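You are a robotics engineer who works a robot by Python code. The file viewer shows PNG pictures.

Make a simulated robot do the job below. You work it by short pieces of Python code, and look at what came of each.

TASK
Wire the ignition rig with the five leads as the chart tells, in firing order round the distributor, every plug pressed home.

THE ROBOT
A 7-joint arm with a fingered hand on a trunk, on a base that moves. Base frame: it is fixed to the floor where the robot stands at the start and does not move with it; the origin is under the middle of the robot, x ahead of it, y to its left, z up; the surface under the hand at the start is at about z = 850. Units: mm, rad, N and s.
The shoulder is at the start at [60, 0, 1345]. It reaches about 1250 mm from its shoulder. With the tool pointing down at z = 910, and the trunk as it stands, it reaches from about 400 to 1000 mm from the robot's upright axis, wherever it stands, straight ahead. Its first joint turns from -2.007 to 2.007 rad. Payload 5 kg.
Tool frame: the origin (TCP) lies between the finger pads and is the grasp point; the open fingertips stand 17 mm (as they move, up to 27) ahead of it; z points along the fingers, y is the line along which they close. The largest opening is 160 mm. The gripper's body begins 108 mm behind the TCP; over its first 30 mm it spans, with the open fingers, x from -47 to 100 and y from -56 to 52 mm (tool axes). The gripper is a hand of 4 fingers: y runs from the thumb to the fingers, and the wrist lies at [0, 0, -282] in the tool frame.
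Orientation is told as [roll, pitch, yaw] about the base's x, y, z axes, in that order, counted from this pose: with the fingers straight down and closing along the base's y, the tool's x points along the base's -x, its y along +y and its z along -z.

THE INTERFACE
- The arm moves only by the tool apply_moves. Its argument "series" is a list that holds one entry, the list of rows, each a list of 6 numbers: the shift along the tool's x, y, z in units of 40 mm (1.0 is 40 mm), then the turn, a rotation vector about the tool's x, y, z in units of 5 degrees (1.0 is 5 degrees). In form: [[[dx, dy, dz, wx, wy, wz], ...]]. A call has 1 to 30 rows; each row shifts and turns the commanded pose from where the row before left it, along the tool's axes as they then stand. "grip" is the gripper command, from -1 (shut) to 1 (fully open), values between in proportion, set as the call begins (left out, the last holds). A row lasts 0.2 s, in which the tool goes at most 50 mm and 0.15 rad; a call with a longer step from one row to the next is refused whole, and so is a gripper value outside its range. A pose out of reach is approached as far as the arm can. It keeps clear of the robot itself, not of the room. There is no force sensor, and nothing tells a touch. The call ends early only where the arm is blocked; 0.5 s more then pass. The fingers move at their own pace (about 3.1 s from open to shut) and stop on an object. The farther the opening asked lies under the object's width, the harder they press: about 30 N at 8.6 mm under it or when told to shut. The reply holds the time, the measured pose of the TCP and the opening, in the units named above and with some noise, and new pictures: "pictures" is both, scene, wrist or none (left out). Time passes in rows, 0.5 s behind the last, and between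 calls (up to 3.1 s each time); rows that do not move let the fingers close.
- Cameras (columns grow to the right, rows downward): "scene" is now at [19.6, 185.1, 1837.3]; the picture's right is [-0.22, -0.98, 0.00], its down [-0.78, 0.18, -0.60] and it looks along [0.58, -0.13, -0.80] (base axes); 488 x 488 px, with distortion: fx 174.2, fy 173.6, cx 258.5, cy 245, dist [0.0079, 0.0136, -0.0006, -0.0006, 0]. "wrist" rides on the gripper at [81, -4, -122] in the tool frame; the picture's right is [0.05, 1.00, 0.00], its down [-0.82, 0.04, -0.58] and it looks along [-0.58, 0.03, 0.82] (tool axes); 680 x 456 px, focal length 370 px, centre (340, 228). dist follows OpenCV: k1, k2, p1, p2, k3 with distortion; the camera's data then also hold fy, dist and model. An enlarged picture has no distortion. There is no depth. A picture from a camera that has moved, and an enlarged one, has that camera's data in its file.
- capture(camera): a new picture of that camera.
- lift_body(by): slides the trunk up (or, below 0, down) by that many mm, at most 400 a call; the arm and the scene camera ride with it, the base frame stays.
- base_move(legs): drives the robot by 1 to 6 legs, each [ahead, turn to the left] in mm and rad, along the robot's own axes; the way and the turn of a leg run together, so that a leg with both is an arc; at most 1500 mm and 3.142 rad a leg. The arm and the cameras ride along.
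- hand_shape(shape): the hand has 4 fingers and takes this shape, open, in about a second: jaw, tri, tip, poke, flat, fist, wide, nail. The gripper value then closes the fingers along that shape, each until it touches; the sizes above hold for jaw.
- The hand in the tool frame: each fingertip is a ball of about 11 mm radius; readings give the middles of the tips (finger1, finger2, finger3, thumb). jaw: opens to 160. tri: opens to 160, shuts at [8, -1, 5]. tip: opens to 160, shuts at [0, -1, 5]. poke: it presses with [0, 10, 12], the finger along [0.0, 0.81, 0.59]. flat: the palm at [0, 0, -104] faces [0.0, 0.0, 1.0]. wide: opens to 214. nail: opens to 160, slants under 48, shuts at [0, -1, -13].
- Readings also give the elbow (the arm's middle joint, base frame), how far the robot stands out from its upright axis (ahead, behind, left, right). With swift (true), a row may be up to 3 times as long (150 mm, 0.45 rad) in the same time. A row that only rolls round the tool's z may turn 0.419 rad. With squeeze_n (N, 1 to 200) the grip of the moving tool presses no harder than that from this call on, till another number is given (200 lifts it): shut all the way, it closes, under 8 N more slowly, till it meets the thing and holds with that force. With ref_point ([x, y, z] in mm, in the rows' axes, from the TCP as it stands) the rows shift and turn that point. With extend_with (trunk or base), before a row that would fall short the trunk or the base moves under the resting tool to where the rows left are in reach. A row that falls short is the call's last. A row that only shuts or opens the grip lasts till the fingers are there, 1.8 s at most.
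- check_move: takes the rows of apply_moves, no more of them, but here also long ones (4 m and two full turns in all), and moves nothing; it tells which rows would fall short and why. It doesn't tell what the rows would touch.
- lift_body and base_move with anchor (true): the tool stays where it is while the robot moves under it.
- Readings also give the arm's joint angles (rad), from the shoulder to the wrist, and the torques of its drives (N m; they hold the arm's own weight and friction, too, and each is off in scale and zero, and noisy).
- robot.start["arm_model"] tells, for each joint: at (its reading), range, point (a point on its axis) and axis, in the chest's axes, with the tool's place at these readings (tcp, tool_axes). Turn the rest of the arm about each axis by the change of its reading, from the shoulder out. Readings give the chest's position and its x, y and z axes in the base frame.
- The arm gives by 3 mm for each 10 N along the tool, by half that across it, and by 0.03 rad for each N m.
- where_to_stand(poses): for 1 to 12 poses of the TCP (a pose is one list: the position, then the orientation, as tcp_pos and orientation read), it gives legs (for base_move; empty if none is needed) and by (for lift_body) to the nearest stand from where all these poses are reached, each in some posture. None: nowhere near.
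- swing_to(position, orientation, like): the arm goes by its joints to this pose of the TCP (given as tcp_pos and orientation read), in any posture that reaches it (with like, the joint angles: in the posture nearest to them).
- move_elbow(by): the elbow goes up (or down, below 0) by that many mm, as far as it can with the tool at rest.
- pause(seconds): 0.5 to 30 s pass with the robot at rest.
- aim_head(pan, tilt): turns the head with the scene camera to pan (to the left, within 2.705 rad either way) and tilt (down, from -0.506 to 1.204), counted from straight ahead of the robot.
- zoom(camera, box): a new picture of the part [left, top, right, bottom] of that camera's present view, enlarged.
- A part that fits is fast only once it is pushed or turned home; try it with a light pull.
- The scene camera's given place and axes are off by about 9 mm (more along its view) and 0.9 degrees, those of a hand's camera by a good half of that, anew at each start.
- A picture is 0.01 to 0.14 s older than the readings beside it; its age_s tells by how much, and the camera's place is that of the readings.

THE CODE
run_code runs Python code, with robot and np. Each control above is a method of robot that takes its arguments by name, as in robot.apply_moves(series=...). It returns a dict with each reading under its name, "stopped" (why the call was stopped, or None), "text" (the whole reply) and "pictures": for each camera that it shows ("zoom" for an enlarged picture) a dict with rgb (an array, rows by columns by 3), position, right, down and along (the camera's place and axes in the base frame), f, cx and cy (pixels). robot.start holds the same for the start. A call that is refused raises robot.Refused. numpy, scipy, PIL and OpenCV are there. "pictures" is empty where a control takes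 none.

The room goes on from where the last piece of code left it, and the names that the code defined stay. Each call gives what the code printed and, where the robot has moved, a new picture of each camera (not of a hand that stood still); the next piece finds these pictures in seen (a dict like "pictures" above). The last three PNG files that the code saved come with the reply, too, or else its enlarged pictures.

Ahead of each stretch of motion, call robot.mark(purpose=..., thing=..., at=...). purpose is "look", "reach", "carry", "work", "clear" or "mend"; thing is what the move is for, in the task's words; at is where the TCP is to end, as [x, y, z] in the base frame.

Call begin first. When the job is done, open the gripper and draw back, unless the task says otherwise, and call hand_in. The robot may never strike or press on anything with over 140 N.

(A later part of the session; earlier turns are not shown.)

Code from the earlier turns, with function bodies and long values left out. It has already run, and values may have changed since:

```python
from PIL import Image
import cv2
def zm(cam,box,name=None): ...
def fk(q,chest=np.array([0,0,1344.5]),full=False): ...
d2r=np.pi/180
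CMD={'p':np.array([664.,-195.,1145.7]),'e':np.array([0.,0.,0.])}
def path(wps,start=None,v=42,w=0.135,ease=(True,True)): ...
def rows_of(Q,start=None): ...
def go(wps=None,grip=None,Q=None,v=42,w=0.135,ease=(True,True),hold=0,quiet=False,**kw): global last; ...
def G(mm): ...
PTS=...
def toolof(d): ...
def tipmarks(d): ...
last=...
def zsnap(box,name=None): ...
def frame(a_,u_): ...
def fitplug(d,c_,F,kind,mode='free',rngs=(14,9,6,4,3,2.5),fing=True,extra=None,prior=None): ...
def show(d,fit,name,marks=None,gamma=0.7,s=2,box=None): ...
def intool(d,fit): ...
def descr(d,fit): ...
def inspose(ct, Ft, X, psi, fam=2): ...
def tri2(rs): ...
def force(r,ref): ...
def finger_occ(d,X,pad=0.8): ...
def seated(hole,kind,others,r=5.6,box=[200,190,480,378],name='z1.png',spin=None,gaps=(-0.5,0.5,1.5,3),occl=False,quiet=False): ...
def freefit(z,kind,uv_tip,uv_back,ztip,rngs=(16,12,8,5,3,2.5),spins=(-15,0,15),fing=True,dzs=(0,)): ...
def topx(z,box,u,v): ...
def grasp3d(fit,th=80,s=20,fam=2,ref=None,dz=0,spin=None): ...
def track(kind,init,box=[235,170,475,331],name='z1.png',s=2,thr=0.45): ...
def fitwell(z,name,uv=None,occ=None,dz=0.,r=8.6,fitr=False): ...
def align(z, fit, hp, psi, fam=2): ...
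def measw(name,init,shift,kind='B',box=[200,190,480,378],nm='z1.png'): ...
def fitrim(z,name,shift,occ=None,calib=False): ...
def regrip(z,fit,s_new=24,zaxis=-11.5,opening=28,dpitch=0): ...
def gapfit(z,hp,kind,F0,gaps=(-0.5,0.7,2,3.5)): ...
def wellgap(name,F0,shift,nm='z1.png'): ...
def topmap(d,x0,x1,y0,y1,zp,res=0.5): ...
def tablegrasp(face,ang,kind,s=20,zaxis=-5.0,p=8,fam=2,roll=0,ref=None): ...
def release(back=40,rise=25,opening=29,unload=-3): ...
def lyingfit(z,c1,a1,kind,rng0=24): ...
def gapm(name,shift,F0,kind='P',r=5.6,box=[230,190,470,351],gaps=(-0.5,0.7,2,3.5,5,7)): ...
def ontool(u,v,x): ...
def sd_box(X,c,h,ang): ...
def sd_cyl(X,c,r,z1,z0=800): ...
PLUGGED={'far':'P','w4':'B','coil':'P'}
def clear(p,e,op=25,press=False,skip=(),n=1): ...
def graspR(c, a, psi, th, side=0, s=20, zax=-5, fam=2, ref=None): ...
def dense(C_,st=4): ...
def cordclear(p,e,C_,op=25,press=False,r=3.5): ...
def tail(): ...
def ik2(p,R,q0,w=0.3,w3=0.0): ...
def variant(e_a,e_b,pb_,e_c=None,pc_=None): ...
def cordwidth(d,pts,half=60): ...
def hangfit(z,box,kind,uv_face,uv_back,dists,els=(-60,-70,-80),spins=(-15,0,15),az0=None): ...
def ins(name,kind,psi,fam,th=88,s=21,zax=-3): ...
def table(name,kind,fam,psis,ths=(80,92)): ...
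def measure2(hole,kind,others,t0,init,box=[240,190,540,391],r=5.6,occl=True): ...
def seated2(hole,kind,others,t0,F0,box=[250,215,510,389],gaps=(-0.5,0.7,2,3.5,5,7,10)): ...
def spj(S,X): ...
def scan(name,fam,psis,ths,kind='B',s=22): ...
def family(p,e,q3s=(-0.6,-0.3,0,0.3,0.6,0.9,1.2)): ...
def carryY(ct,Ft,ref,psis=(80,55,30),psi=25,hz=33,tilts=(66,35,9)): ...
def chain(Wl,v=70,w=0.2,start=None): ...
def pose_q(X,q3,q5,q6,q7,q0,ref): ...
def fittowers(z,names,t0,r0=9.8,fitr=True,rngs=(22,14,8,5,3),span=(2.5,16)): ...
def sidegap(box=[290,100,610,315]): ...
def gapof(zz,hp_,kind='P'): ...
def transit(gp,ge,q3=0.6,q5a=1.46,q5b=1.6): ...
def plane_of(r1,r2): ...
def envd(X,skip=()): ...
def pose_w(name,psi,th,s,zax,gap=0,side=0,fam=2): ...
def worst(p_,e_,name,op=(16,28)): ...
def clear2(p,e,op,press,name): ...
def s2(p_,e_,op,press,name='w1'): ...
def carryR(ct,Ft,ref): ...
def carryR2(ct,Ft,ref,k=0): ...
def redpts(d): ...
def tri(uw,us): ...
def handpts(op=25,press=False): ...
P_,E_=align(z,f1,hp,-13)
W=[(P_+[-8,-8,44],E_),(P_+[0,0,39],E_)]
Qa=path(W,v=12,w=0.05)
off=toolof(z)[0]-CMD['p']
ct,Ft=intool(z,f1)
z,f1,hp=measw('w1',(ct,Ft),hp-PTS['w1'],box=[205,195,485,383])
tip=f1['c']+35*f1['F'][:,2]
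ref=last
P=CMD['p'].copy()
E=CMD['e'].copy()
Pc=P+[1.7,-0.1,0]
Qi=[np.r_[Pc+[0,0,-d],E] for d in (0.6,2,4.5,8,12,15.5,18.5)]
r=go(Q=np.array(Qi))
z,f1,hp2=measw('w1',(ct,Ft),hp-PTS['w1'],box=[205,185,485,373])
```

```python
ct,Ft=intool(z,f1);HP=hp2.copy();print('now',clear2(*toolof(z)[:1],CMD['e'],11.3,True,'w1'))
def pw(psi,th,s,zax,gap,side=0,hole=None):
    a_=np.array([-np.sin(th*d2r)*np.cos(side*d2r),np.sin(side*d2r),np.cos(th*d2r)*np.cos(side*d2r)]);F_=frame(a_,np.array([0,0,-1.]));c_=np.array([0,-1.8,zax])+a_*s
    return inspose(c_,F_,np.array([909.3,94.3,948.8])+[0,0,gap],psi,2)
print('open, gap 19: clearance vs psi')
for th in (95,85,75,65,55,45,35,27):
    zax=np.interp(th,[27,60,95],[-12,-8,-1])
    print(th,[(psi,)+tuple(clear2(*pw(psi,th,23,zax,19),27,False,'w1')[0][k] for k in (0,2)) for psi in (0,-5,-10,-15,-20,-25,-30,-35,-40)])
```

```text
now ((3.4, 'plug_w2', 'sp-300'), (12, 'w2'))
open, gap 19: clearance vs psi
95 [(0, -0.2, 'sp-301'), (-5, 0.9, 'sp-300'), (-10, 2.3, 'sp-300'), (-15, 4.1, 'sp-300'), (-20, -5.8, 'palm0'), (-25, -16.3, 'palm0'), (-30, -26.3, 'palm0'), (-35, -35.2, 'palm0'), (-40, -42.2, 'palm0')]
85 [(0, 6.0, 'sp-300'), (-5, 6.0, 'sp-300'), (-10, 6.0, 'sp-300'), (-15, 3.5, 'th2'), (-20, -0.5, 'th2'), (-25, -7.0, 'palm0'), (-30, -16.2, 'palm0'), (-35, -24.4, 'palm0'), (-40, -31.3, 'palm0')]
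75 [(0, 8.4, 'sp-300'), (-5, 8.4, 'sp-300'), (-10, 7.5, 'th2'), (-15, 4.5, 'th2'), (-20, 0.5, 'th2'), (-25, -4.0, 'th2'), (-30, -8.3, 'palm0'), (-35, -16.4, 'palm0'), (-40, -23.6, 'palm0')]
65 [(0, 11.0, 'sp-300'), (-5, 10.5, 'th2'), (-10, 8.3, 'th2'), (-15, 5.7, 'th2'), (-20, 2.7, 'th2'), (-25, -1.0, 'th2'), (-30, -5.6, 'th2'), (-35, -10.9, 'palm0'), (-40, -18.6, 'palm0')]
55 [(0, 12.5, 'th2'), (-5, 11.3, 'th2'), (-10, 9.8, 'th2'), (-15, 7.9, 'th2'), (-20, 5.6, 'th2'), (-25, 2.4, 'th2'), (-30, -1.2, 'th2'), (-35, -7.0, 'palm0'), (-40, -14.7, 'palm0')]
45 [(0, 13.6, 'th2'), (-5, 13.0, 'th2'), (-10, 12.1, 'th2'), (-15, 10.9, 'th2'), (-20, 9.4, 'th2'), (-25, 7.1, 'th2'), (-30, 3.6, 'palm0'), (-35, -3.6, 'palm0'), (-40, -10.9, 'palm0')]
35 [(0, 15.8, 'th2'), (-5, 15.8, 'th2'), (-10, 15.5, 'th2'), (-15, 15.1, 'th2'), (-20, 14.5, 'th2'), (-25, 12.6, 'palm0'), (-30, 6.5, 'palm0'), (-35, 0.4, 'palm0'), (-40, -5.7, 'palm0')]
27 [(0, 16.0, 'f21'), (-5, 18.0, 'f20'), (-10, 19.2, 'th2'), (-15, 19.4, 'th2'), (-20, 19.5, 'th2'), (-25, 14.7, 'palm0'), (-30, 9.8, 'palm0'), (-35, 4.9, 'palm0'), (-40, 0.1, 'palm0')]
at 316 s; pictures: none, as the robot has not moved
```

```python
for th in (45,40,35,30,25):
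    row=[]
    for psi in (-20,-23,-26,-29,-32):
        cs=[clear2(*pw(psi,th,23,-11.5,g),op,pr,'w1') for g in (19,9,0) for op,pr in ((27,False),(21,True))]
        c=min(c_[0] for c_ in cs);row.append((psi,c[0],c[1],c[2],min(c_[1][0] for c_ in cs)))
    print(th,row)
```

```text
45 [(-20, -9.7, 'engine', 'sp-300', 7), (-23, -5.2, 'engine', 'sp-300', 10), (-26, -0.9, 'engine', 'sp-300', 14), (-29, -2.2, 'chart', 'palm0', 17), (-32, -6.7, 'chart', 'palm0', 21)]
40 [(-20, -7.1, 'engine', 'sp-300', 6), (-23, -2.7, 'engine', 'sp-300', 9), (-26, 1.6, 'engine', 'sp-300', 13), (-29, -0.1, 'chart', 'palm0', 17), (-32, -4.2, 'chart', 'palm0', 21)]
35 [(-20, -4.7, 'engine', 'sp-300', 5), (-23, -0.3, 'engine', 'sp-300', 8), (-26, 3.9, 'engine', 'sp-300', 12), (-29, 2.3, 'chart', 'palm0', 16), (-32, -1.5, 'chart', 'palm0', 20)]
30 [(-20, -2.3, 'engine', 'sp-300', 3), (-23, 1.5, 'plug_w2', 'sp300', 7), (-26, 4.4, 'plug_w2', 'sp300', 11), (-29, 4.9, 'chart', 'palm0', 15), (-32, 1.7, 'chart', 'palm0', 19)]
25 [(-20, -2.1, 'plug_w2', 'sp300', 1), (-23, 0.4, 'plug_w2', 'sp300', 6), (-26, 3.4, 'plug_w2', 'sp300', 10), (-29, 6.9, 'plug_w2', 'sp300', 14), (-32, 5.5, 'chart', 'palm0', 18)]
at 316 s; pictures: none, as the robot has not moved
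```

```python
p,R=toolof(z);off=p-CMD['p'];hole0=np.array([909.3,94.3,948.8]);dh=HP-hole0
P=CMD['p'].copy();E=CMD['e'].copy();g=18.8
W=[]
for psi,th,s_,zax in [(-11.5,85,22.5,-3),(-11,70,23,-6),(-15,55,23.5,-9),(-22,40,24,-11),(-30,25,24,-11.5)]:
    p_,e_=pw(psi,th,s_,zax,g);W.append((p_,e_))
st=dict(p=P+[0,0,-3.3],e=E)
Wc=[(p_+dh-off,e_) for p_,e_ in W]
Qt=path(Wc,start=st,v=20,w=0.12)
for q in Qt: print(np.round(q,1),clear2(q[:3]+off-dh,q[3:],29,False,'w1'))
print(robot.check_move(series=[rows_of(np.vstack([np.r_[st['p'],E],Qt]))])['text'])
```

```text
[ 909.4   94.4  988.1 -192.7   93.2    0.7] ((4.2, 'engine', 'sp-300'), (34, 'w2'))
[ 910.5   93.7  988.2 -191.9   88.6    0.2] ((4.5, 'engine', 'sp-300'), (32, 'w2'))
[ 911.9   93.2  988.1 -191.3   81.9    0. ] ((5.9, 'chart', 'th2'), (30, 'w2'))
[ 913.2   93.1  987.5 -191.1   75.1    0. ] ((6.6, 'chart', 'th2'), (29, 'w2'))
[ 914.1   92.8  986.7 -191.1   68.4    0. ] ((7.3, 'chart', 'th2'), (28, 'w2'))
[ 915.    92.5  985.6 -192.6   61.8    0. ] ((7.5, 'chart', 'th2'), (27, 'w2'))
[ 915.4   92.1  984.4 -194.8   55.5    0. ] ((7.9, 'chart', 'th2'), (28, 'w2'))
[ 915.2   91.8  983.2 -197.4   49.2    0. ] ((8.5, 'chart', 'th2'), (28, 'w2'))
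[ 914.9   91.5  982.  -200.4   43.2    0. ] ((10.3, 'chart', 'th2'), (29, 'w2'))
[ 914.3   91.4  981.1 -203.4   37.2    0. ] ((12.2, 'chart', 'th2'), (28, 'w2'))
[ 913.4   91.5  980.3 -206.6   31.2    0. ] ((11.9, 'chart', 'palm0'), (28, 'w2'))
[ 912.5   91.6  979.7 -208.8   27.1    0. ] ((11.1, 'chart', 'palm0'), (27, 'w2'))
[ 912.    91.7  979.5 -210.    25.     0. ] ((11.1, 'chart', 'palm0'), (27, 'w2'))
every row is in reach
fingertips at the last pose, as now bent (base frame): [[890.0, -6.0, 989.0], [900.0, 78.0, 991.0], [844.0, 22.0, 963.0], [918.0, 110.0, 991.0]]
at 316 s; pictures: scene, wrist
```

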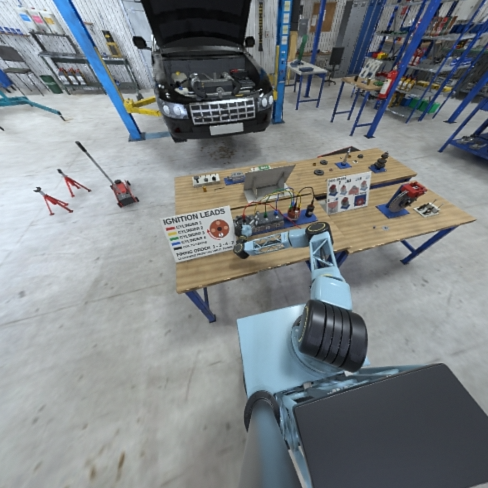

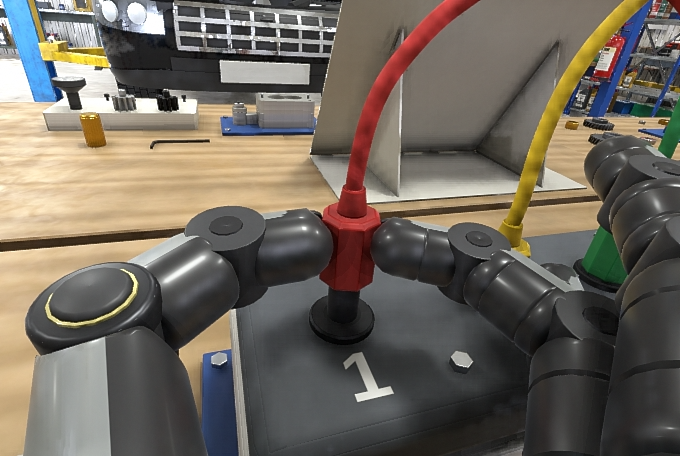

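```python
r=go(Q=np.array([np.r_[P+[0,0,-1.8],E],np.r_[P+[0,0,-3.5],E]]));print('force',force(r,ref))
z,f1,hp2=measw('w1',(ct,Ft),HP-PTS['w1'],box=[205,185,485,373]);print(hp2)
```

```text
rows 2 t 316.5 tcp [908.9, 93.8, 988.3] err [ 0.07 -0.98  0.49] rot [-0.08  0.09 -0.13] w 11.3 
 q [0.557, 1.866, 1.047, 1.658, -0.497, -1.553, 0.454] tq [-1.98, -39.98, 10.83, 2.82, -0.93, -0.45, -0.24] 
 tips [-0.1, 17.2, -11.5] [-0.5, -20.0, -12.7] chest [-0.4, 0.0, 1349.8]
force [-2.46 -1.56  3.89]
in tool: face [-21.9   -1.48  -2.7 ] tip [-56.71  -2.16  -6.34] theta 96.0 side -1.1 rms 0.30 sd [0.23 0.09 0.21 0.14 0.32 0.37]
rim shift [ 0.4   0.91 -0.74] rms 0.10 face-hole [-0.15  0.27 18.54] axis [-0.01  0.   -1.  ] tool-cmd [ 1.01 -1.14  0.89]
[909.66  94.52 948.08]
at 317 s; pictures: scene, wrist, z1.png
```

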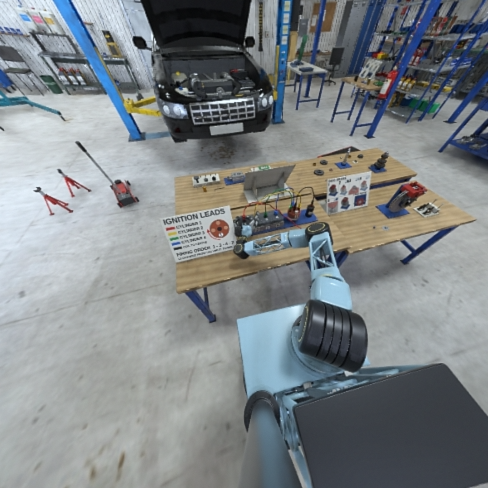

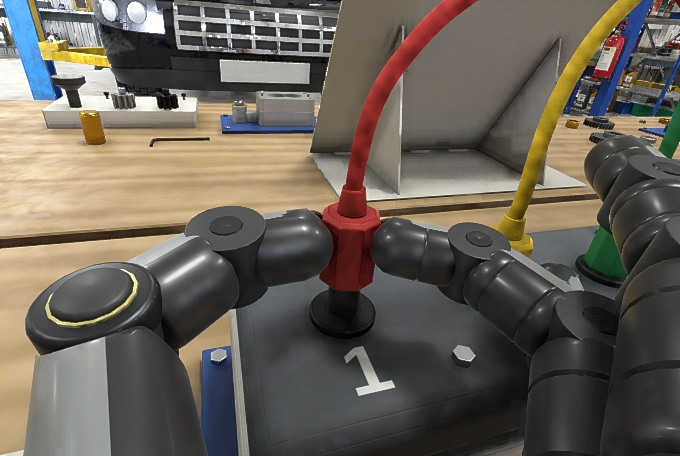

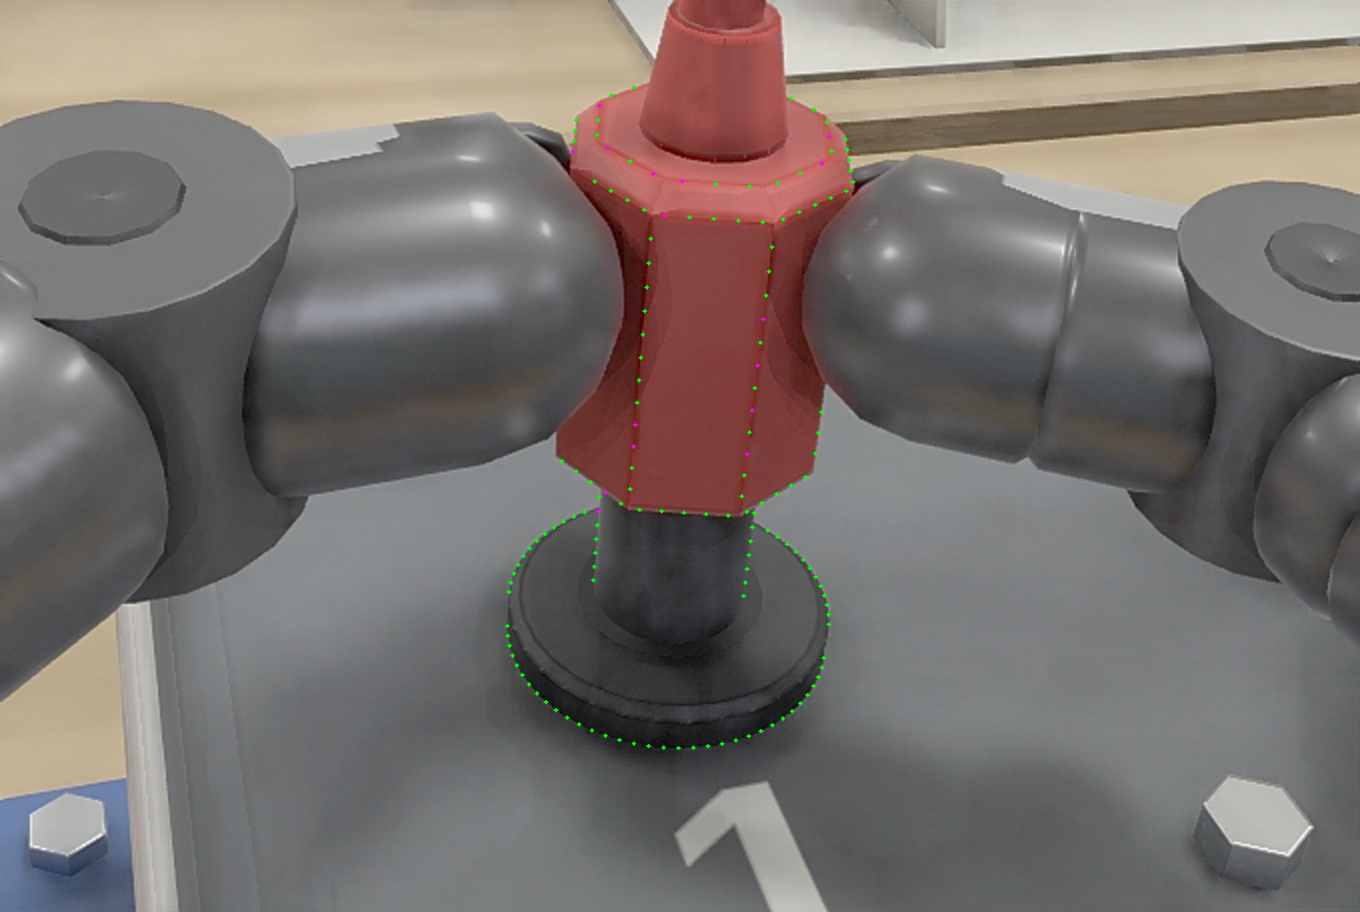

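```python
p,R=toolof(z);off=p-CMD['p'];HP=hp2.copy();dh=HP-hole0;P=CMD['p'].copy();E=CMD['e'].copy()
Wc=[(p_+dh-off,e_) for p_,e_ in W]
Qt=path(Wc,v=20,w=0.12);Qt=np.vstack([np.r_[P+[0,0,0.3],E],np.r_[P+[0,0,0.8],E],Qt])
robot.mark(purpose='reach',thing='red boot, steeper grip to press it home',at=[float(x) for x in Wc[-1][0]])
FB=f1['F'].copy();cB=f1['c'].copy()
r=go(Q=Qt,grip=G(29))
z=zsnap([220,170,480,344]);show(z,None,'z1.png',marks=tipmarks(z),s=1.5)
zs=zm('scene',[215,185,275,245],'s1.png')
```

```text
rows 15 t 321.0 tcp [912.4, 91.9, 979.9] err [0.45 0.23 0.34] rot [-0.05  0.12  0.07] w 28.7 
 q [0.51, 1.724, 1.52, 1.463, 0.984, -1.475, -0.049] tq [-0.91, -49.58, 13.93, 2.02, -0.77, -0.01, -0.26] 
 tips [0.5, 24.5, -10.1] [0.0, -27.8, -14.0] chest [0.6, 0.6, 1350.2]
at 321 s; pictures: scene, wrist, z1.png, s1.png
```

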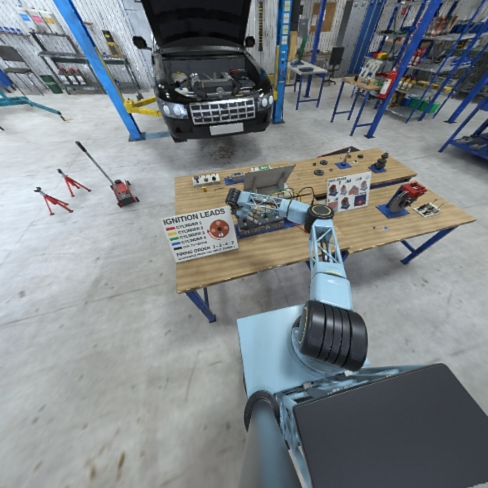

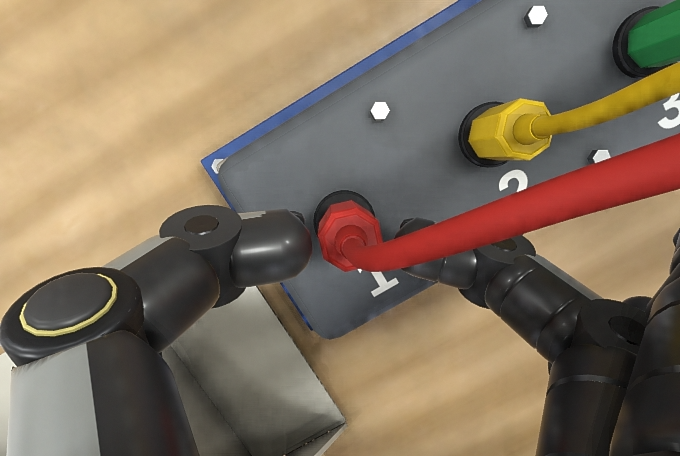

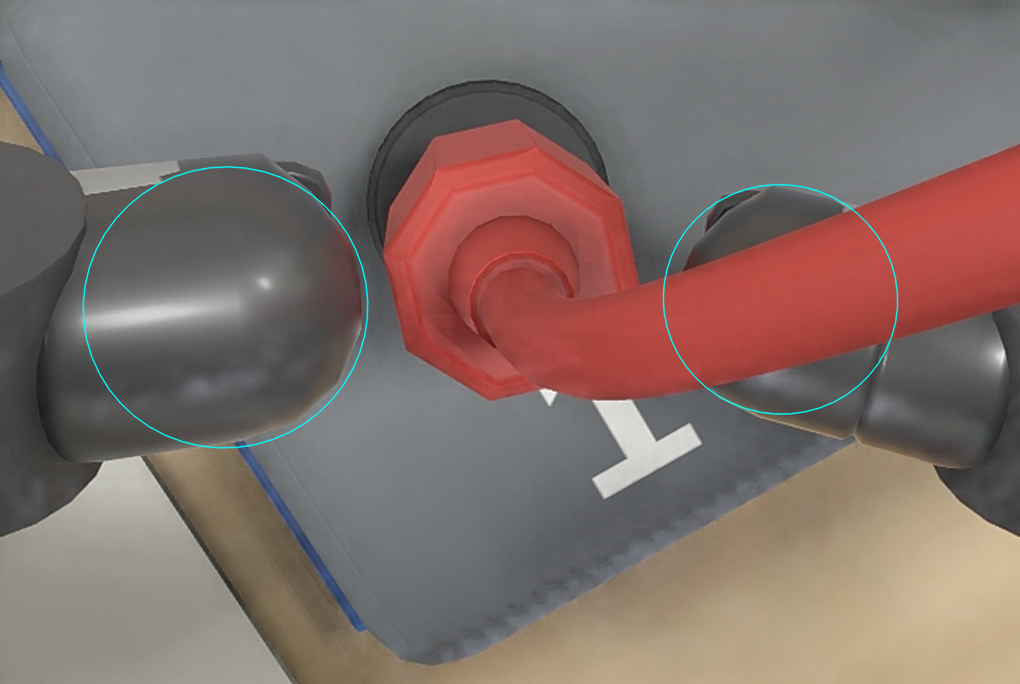

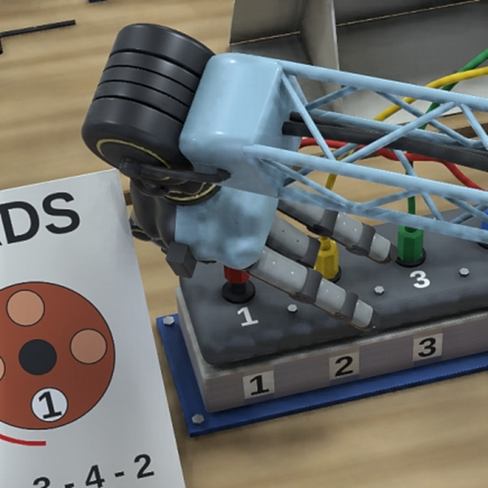

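```python
p,R=toolof(z)
h=fitrim(z,'w1',HP-PTS['w1'],dict(c=cB,F=FB,kind='B'));print('rim',h['pos'],h['pos']-PTS['w1'],h['rms'])
best=None
for dz in (0,-4,-8):
    try: f_=fitplug(z,cB+[0,0,dz],FB,'B',rngs=(14,9,6,4,3,2.5))
    except Exception as ex: print(ex);continue
    s_=float((f_['w']*(np.abs(f_['r'])<1.0)).sum());print(dz,s_,f_['c'],f_['F'][:,2])
    if best is None or s_>best[0]:best=(s_,f_)
f1=best[1];descr(z,f1);show(z,[f1,h],'z1.png',s=1.5)
T=p+z['tips']@R.T;print('tips',T)
zs=zm('scene',[236,213,254,231],'s1.png')
```

```text
rim [910.89  93.76 952.25] [1.63 0.16 3.43] 0.13019460913616765
0 63.03031937777996 [911.26  93.29 968.2 ] [-0.01  0.01 -1.  ]
-4 64.03582008853554 [911.26  93.29 968.19] [-0.01  0.01 -1.  ]
-8 63.04833316579462 [911.26  93.29 968.21] [-0.01  0.01 -1.  ]
in tool: face [-6.94 -1.79 10.67] tip [-22.31  -2.03  42.11] theta 26.1 side -0.4 rms 0.15 sd [0.04 0.04 0.25 0.11 0.14 0.36]
tips [[ 868.91  -26.88 1006.75]
 [ 896.37   71.5   990.12]
 [ 821.14   -0.3   981.53]
 [ 920.53  117.93  993.5 ]]
at 321 s; pictures: z1.png, s1.png
```

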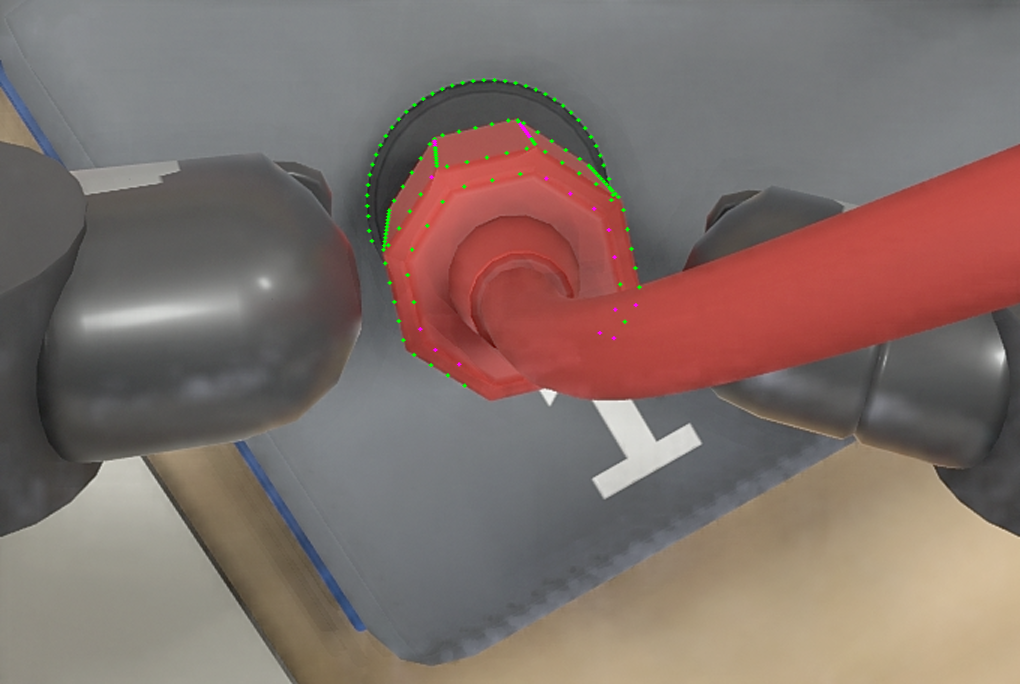

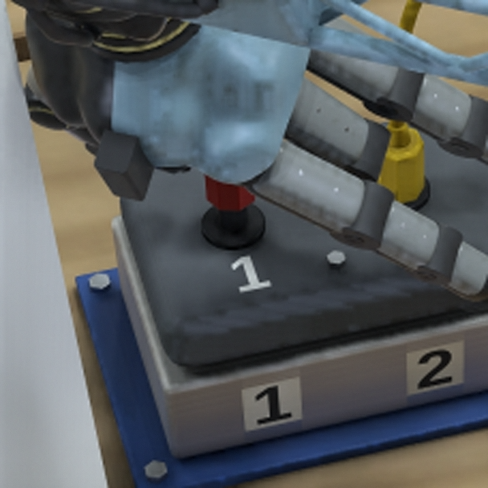

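```python
P=CMD['p'].copy();E=CMD['e'].copy();Pn=P+[2.9,-1.7,-0.6]
r=go(Q=np.array([np.r_[Pn,E]]),quiet=True);ref=r
robot.mark(purpose='work',thing='red lead, press the boot into the well of cylinder 1',at=[float(x) for x in Pn+[0,0,-30]])
Qi=[np.r_[Pn,E]]*4+[np.r_[Pn+[0,0,-d],E] for d in (2,5,9,13,16,19)]
r=go(Q=np.array(Qi),grip=-1,squeeze_n=200);print('force',force(r,ref))
z=zsnap([220,170,480,344]);p,R=toolof(z);ct0,Ft0=np.array([-10.2,-1.8,9.8]),R.T@f1['F']
f2=fitplug(z,p+R@ct0,R@Ft0,'B',rngs=(14,9,6,4,3,2.5));descr(z,f2);print(f2['c'],f2['F'][:,2],'tool-cmd',p-CMD['p']);show(z,f2,'z1.png',marks=tipmarks(z),s=1.5)
zs=zm('scene',[234,212,258,236],'s1.png')
```

```text
rows 10 t 324.8 tcp [916.9, 87.7, 967.4] err [ 2.05 -2.27  7.44] rot [-0.21 -0.26  0.15] w 18.3 
 q [0.504, 1.735, 1.513, 1.445, 0.974, -1.459, -0.058] tq [-0.76, -37.86, 9.12, 1.98, 0.5, -0.31, -0.16] 
 tips [-0.5, 17.9, -14.0] [-0.4, -21.5, -15.7] chest [-1.6, 0.4, 1347.6]
force [ 0.22 -0.1  12.3 ]
in tool: face [-12.26  -4.59  13.87] tip [-27.5   -7.38  45.26] theta 25.9 side -4.6 rms 1.20 sd [0.12 0.1  0.67 0.23 0.17 0.82]
[915.27  95.35 948.67] [ 0.03  0.08 -1.  ] tool-cmd [ 2.6  -1.21  6.48]
at 325 s; pictures: scene, wrist, z1.png, s1.png
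```

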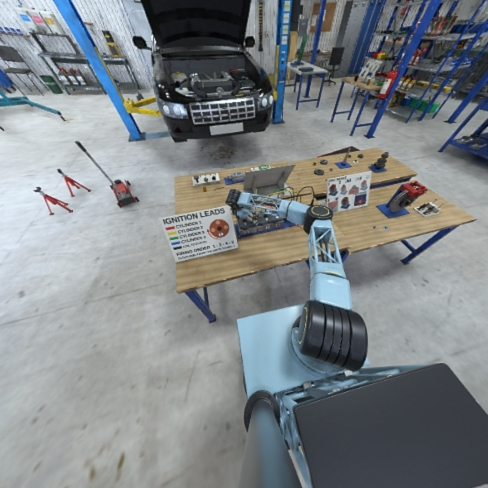

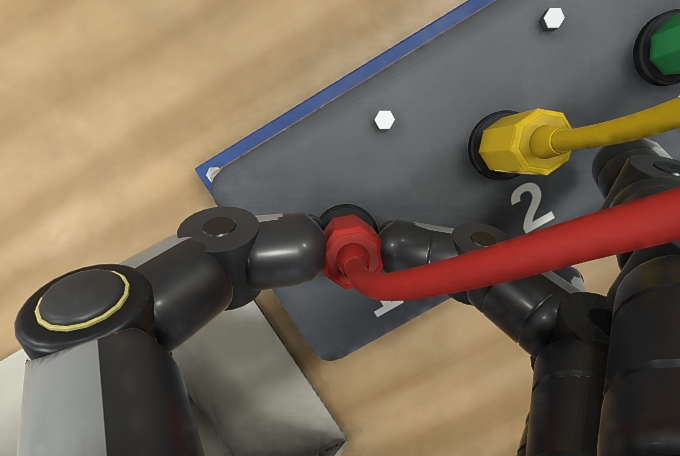

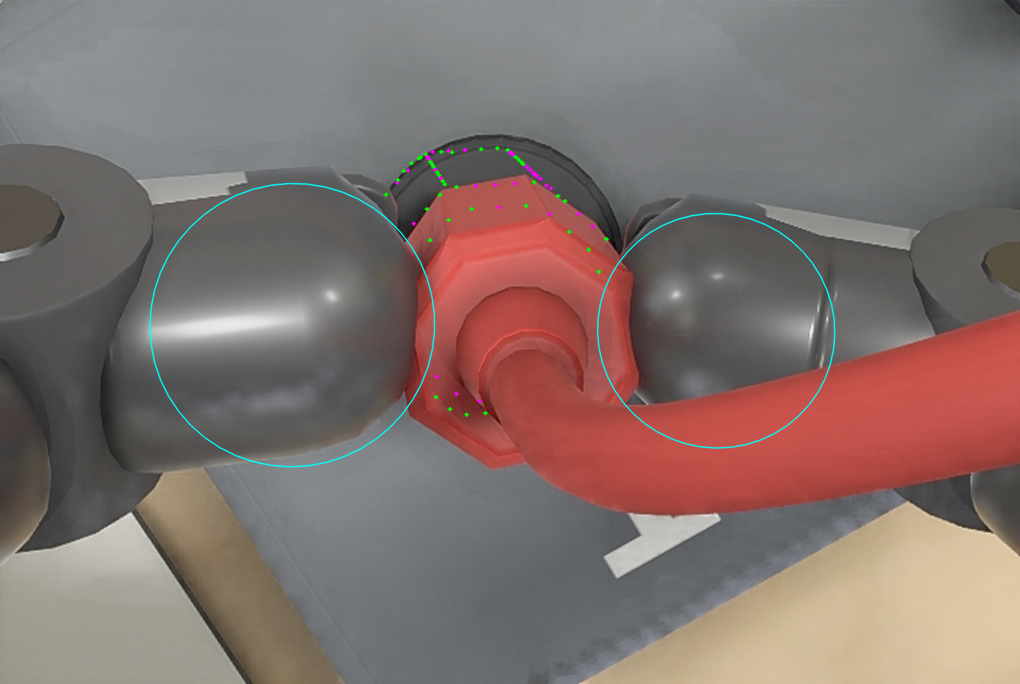

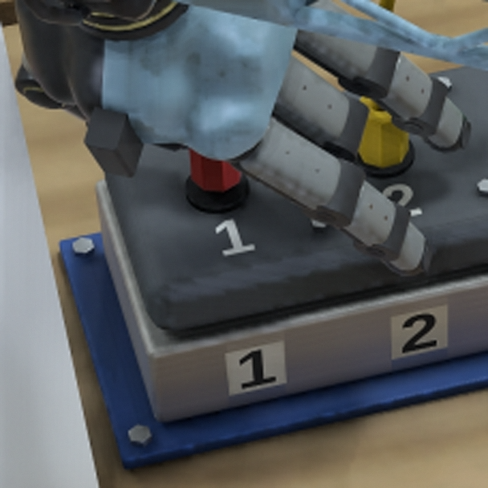

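```python
def steepfit(z,ct0,Ft0):
    p,R=toolof(z);best=None
    for dx in (0,2,4,-2):
        for ds in (0,3,-3):
            try: f_=fitplug(z,p+R@(ct0+[dx,0,0]-Ft0[:,2]*ds),R@Ft0,'B',rngs=(12,8,5,4,3,2.5))
            except Exception: continue
            s_=float((f_['w']*(np.abs(f_['r'])<1.0)).sum())
            if best is None or s_>best[0]:best=(s_,f_)
    return best[1]
f2=steepfit(z,np.array([-8.,-1.8,8]),Ft0);descr(z,f2);print(f2['c'],f2['F'][:,2]);show(z,f2,'z1.png',marks=tipmarks(z),s=1.5)
zs=zm('scene',[239,215,251,227],'s1.png')
```

```text
in tool: face [-9.66 -1.25  3.84] tip [-26.38  -0.09  34.57] theta 28.6 side 1.9 rms 0.27 sd [0.08 0.04 0.42 0.16 0.21 0.48]
[911.93  93.39 958.84] [-0.07  0.   -1.  ]
at 325 s; pictures: z1.png, s1.png
```

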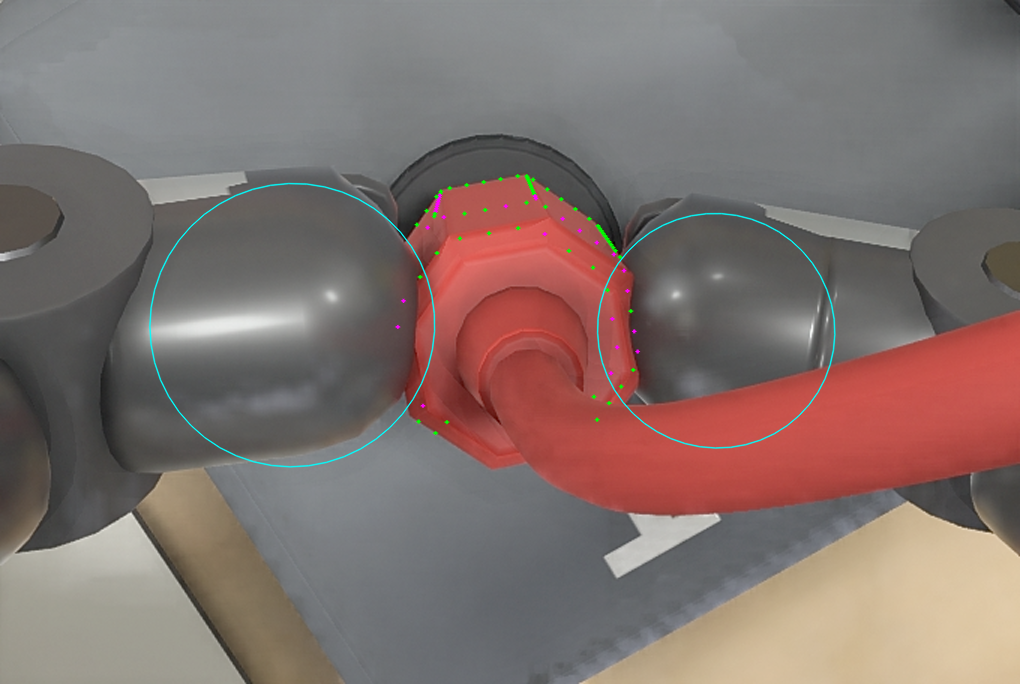

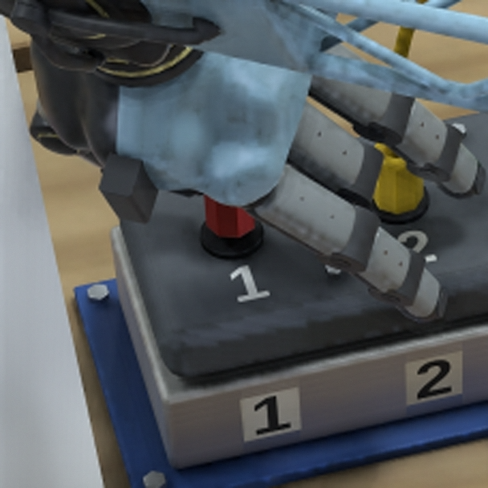

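```python
P=CMD['p'].copy()
r=go(Q=np.array([np.r_[P+[-0.06*d,0.035*d,-d],E] for d in (2,4.5,7,9.5,11.5,13)]));print('force',force(r,ref))
z=zsnap([220,170,480,344]);p,R=toolof(z);print('tool-cmd',p-CMD['p'],p)
f2=steepfit(z,np.array([-7.,-1.8,5]),Ft0);descr(z,f2);print(f2['c'],f2['F'][:,2]);show(z,f2,'z1.png',marks=tipmarks(z),s=1.5)
zs=zm('scene',[239,213,259,233],None);Image.fromarray(cv2.resize(np.ascontiguousarray((255*(zs['rgb']/255.)**0.7).astype(np.uint8)),None,fx=2,fy=2,interpolation=cv2.INTER_CUBIC)).save('s1.png')
```

```text
rows 6 t 326.3 tcp [917.0, 88.6, 960.3] err [ 2.93 -1.83 13.34] rot [-0.17 -0.41  0.2 ] w 19.0 
 q [0.503, 1.74, 1.504, 1.44, 0.967, -1.449, -0.052] tq [-3.31, -28.53, 4.67, 1.24, 1.9, -0.37, -0.21] 
 tips [-0.5, 17.9, -14.0] [-0.4, -21.5, -15.7] chest [-2.1, 0.3, 1347.8]
force [ 0.09 -1.42 23.61]
tool-cmd [ 1.22 -0.88 12.38] [915.29  89.55 959.35]
in tool: face [-6.26 -1.69  6.62] tip [-23.09  -0.34  37.28] theta 28.8 side 2.2 rms 0.72 sd [0.11 0.07 0.63 0.22 0.23 0.68]
[913.68  92.43 950.69] [-0.07 -0.   -1.  ]
at 326 s; pictures: scene, wrist, z1.png, s1.png
```

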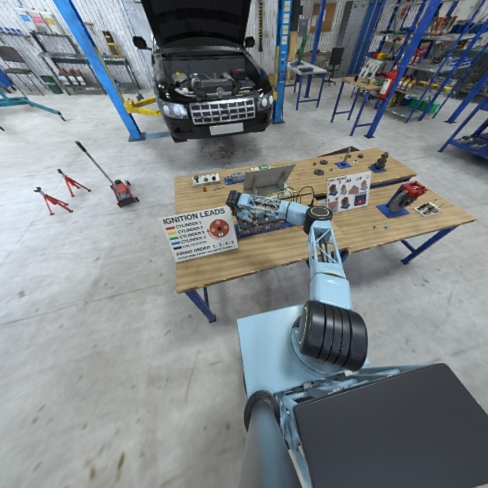

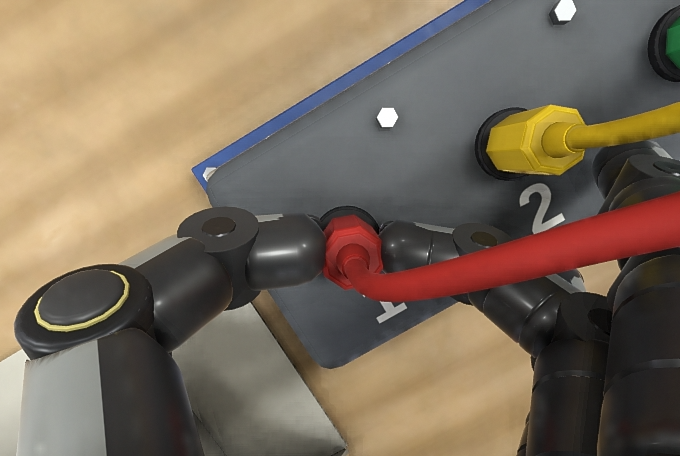

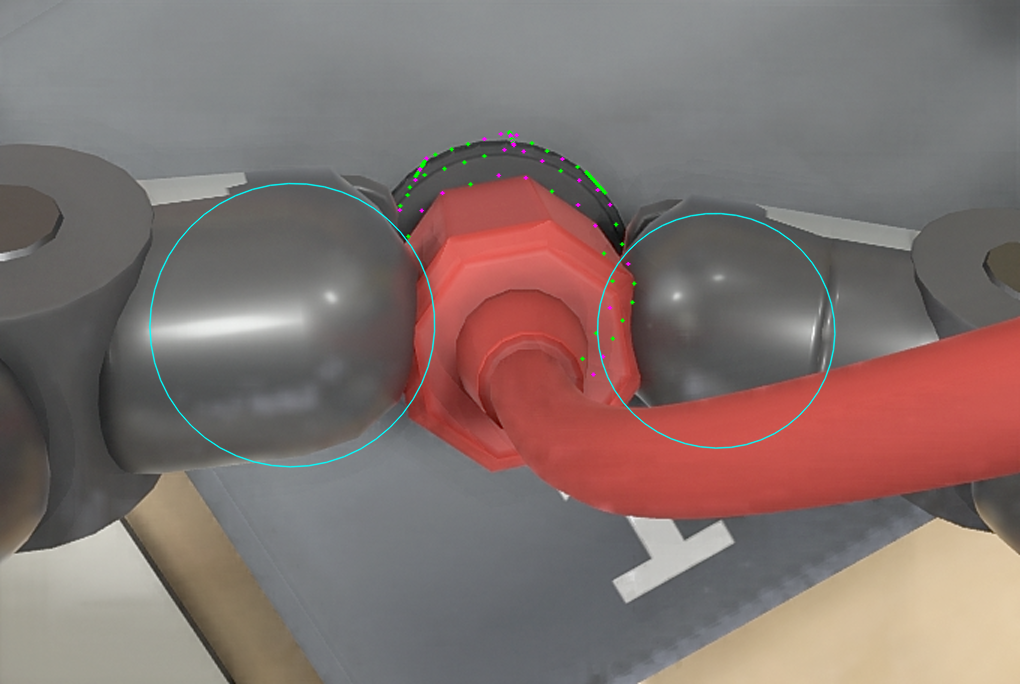

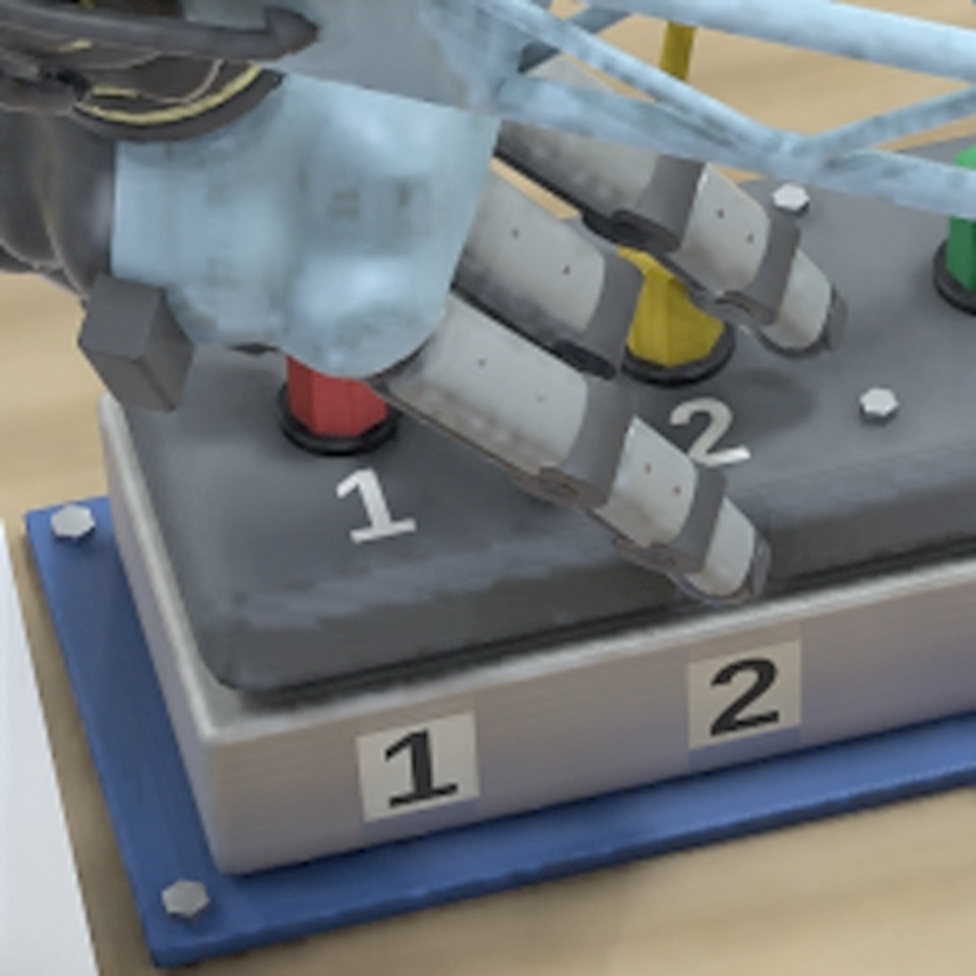

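```python
def rimz(z):
    h=fitrim(z,'w2',np.array([1.,0,0.5]),dict(c=np.array(PTS['w2'])+[1,0,0.5],F=frame(np.array([0,0,-1.]),np.array([1.,0,0])),kind='B'));p,R=toolof(z);return R.T@(h['pos']-p),h['rms']
zA=zsnap([0,0,680,456]);P=CMD['p'].copy();qA=np.array(last['joint angles']);sA=zm('scene',[239,213,259,233],None)
r=go(Q=np.array([np.r_[P+[-0.06*d,0.035*d,-d],E] for d in (1.6,3)]));print('force',force(r,ref))
zB=zsnap([0,0,680,456]);qB=np.array(r['joint angles'])
print('fk move',fk(qB,np.zeros(3))[0]-fk(qA,np.zeros(3))[0])
def blob(d,u,v,rad=16):
    a=d['rgb'][v-rad:v+rad,u-rad:u+rad].astype(float).mean(2);w=np.clip(a-190,0,None);yy,xx=np.mgrid[v-rad:v+rad,u-rad:u+rad];return np.array([(w*xx).sum(),(w*yy).sum()])/w.sum()
for d in (zA,zB): print(blob(d,388,117),blob(d,565,14,14))
zs=zm('scene',[239,213,259,233],None);Image.fromarray(cv2.resize(np.ascontiguousarray((255*(np.hstack([sA['rgb'][130:260,100:400],zs['rgb'][130:260,100:400]])/255.)**0.7).astype(np.uint8)),None,fx=2.5,fy=2.5,interpolation=cv2.INTER_CUBIC)).save('s1.png')
```

```text
rows 2 t 326.8 tcp [916.9, 88.6, 960.0] err [ 3.01 -1.93 16.04] rot [-0.17 -0.41  0.2 ] w 19.5 
 q [0.503, 1.74, 1.504, 1.44, 0.967, -1.449, -0.052] tq [-3.7, -25.71, 3.52, 2.42, 2.48, -0.65, -0.09] 
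 tips [-0.5, 17.9, -14.0] [-0.4, -21.5, -15.7] chest [-2.0, 0.2, 1347.7]
force [ 2.52 -1.9  25.21]
fk move [0. 0. 0.]
[387.25 116.55] [565.12   9.78]
[387.51 116.82] [565.9    9.63]
at 327 s; pictures: scene, wrist, s1.png
```

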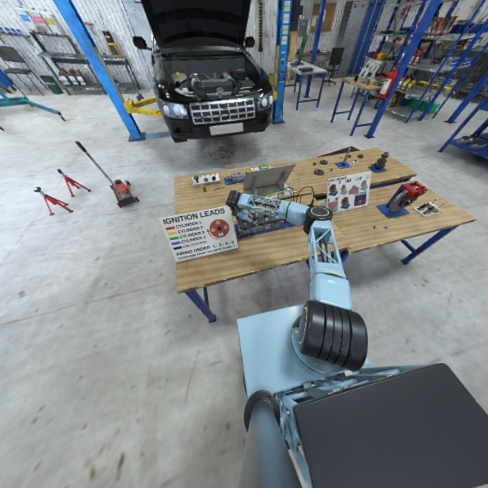

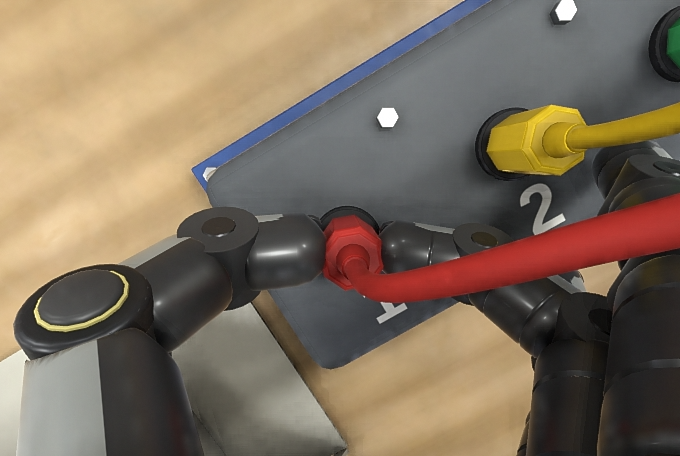

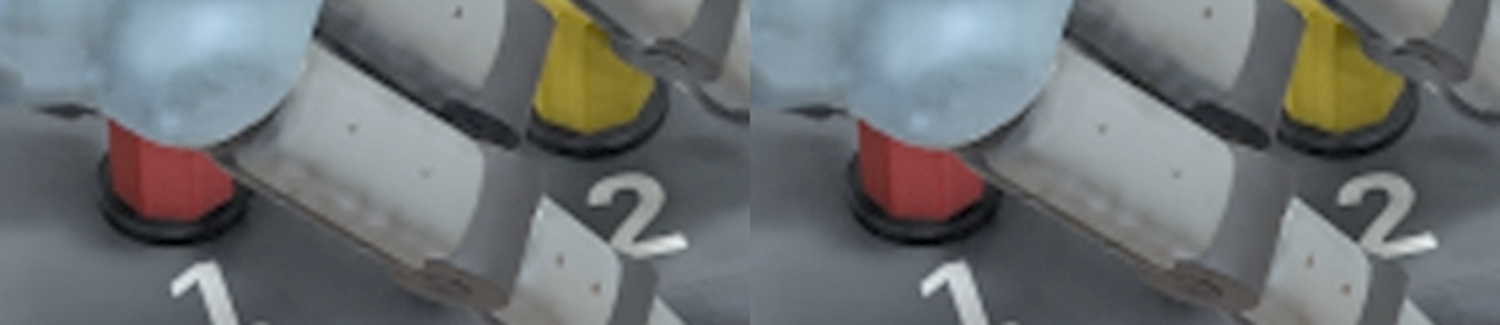

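```python
P=CMD['p'].copy()
robot.mark(purpose='work',thing='red boot, light pull to check it',at=[float(x) for x in P+[1,-0.6,17.5]])
r=go(Q=np.array([np.r_[P+np.array([1.0,-0.6,17.5])*f,E] for f in (0.2,0.5,0.78,0.93,1)]));print('force',force(r,ref))
zB=zsnap([0,0,680,456]);print(blob(zB,388,117),blob(zB,565,14,14),toolof(zB)[0]-CMD['p'])
zs=zm('scene',[239,213,259,233],None);Image.fromarray(cv2.resize(np.ascontiguousarray((255*(np.hstack([sA['rgb'][130:260,100:400],zs['rgb'][130:260,100:400]])/255.)**0.7).astype(np.uint8)),None,fx=2.5,fy=2.5,interpolation=cv2.INTER_CUBIC)).save('s1.png')
PLUGGED['w1']='B'
zs2=zm('scene',[245,185,335,275],None);Image.fromarray(cv2.resize(np.ascontiguousarray(zs2['rgb']),None,fx=2,fy=2,interpolation=cv2.INTER_CUBIC)).save('s2.png')
```

```text
rows 5 t 328.0 tcp [915.5, 88.1, 961.2] err [ 0.61 -1.83 -0.26] rot [-0.18 -0.01  0.1 ] w 17.0 
 q [0.504, 1.742, 1.511, 1.445, 0.969, -1.461, -0.056] tq [-1.37, -50.05, 14.42, 2.87, -0.74, -0.35, -0.15] 
 tips [-0.5, 17.9, -14.0] [0.4, -21.7, -15.1] chest [0.5, -0.2, 1346.7]
force [ 1.41 -0.09 -1.87]
[386.73 115.47] [563.61   9.37] [ 0.32 -1.15 -0.86]
at 328 s; pictures: scene, wrist, s1.png, s2.png
```

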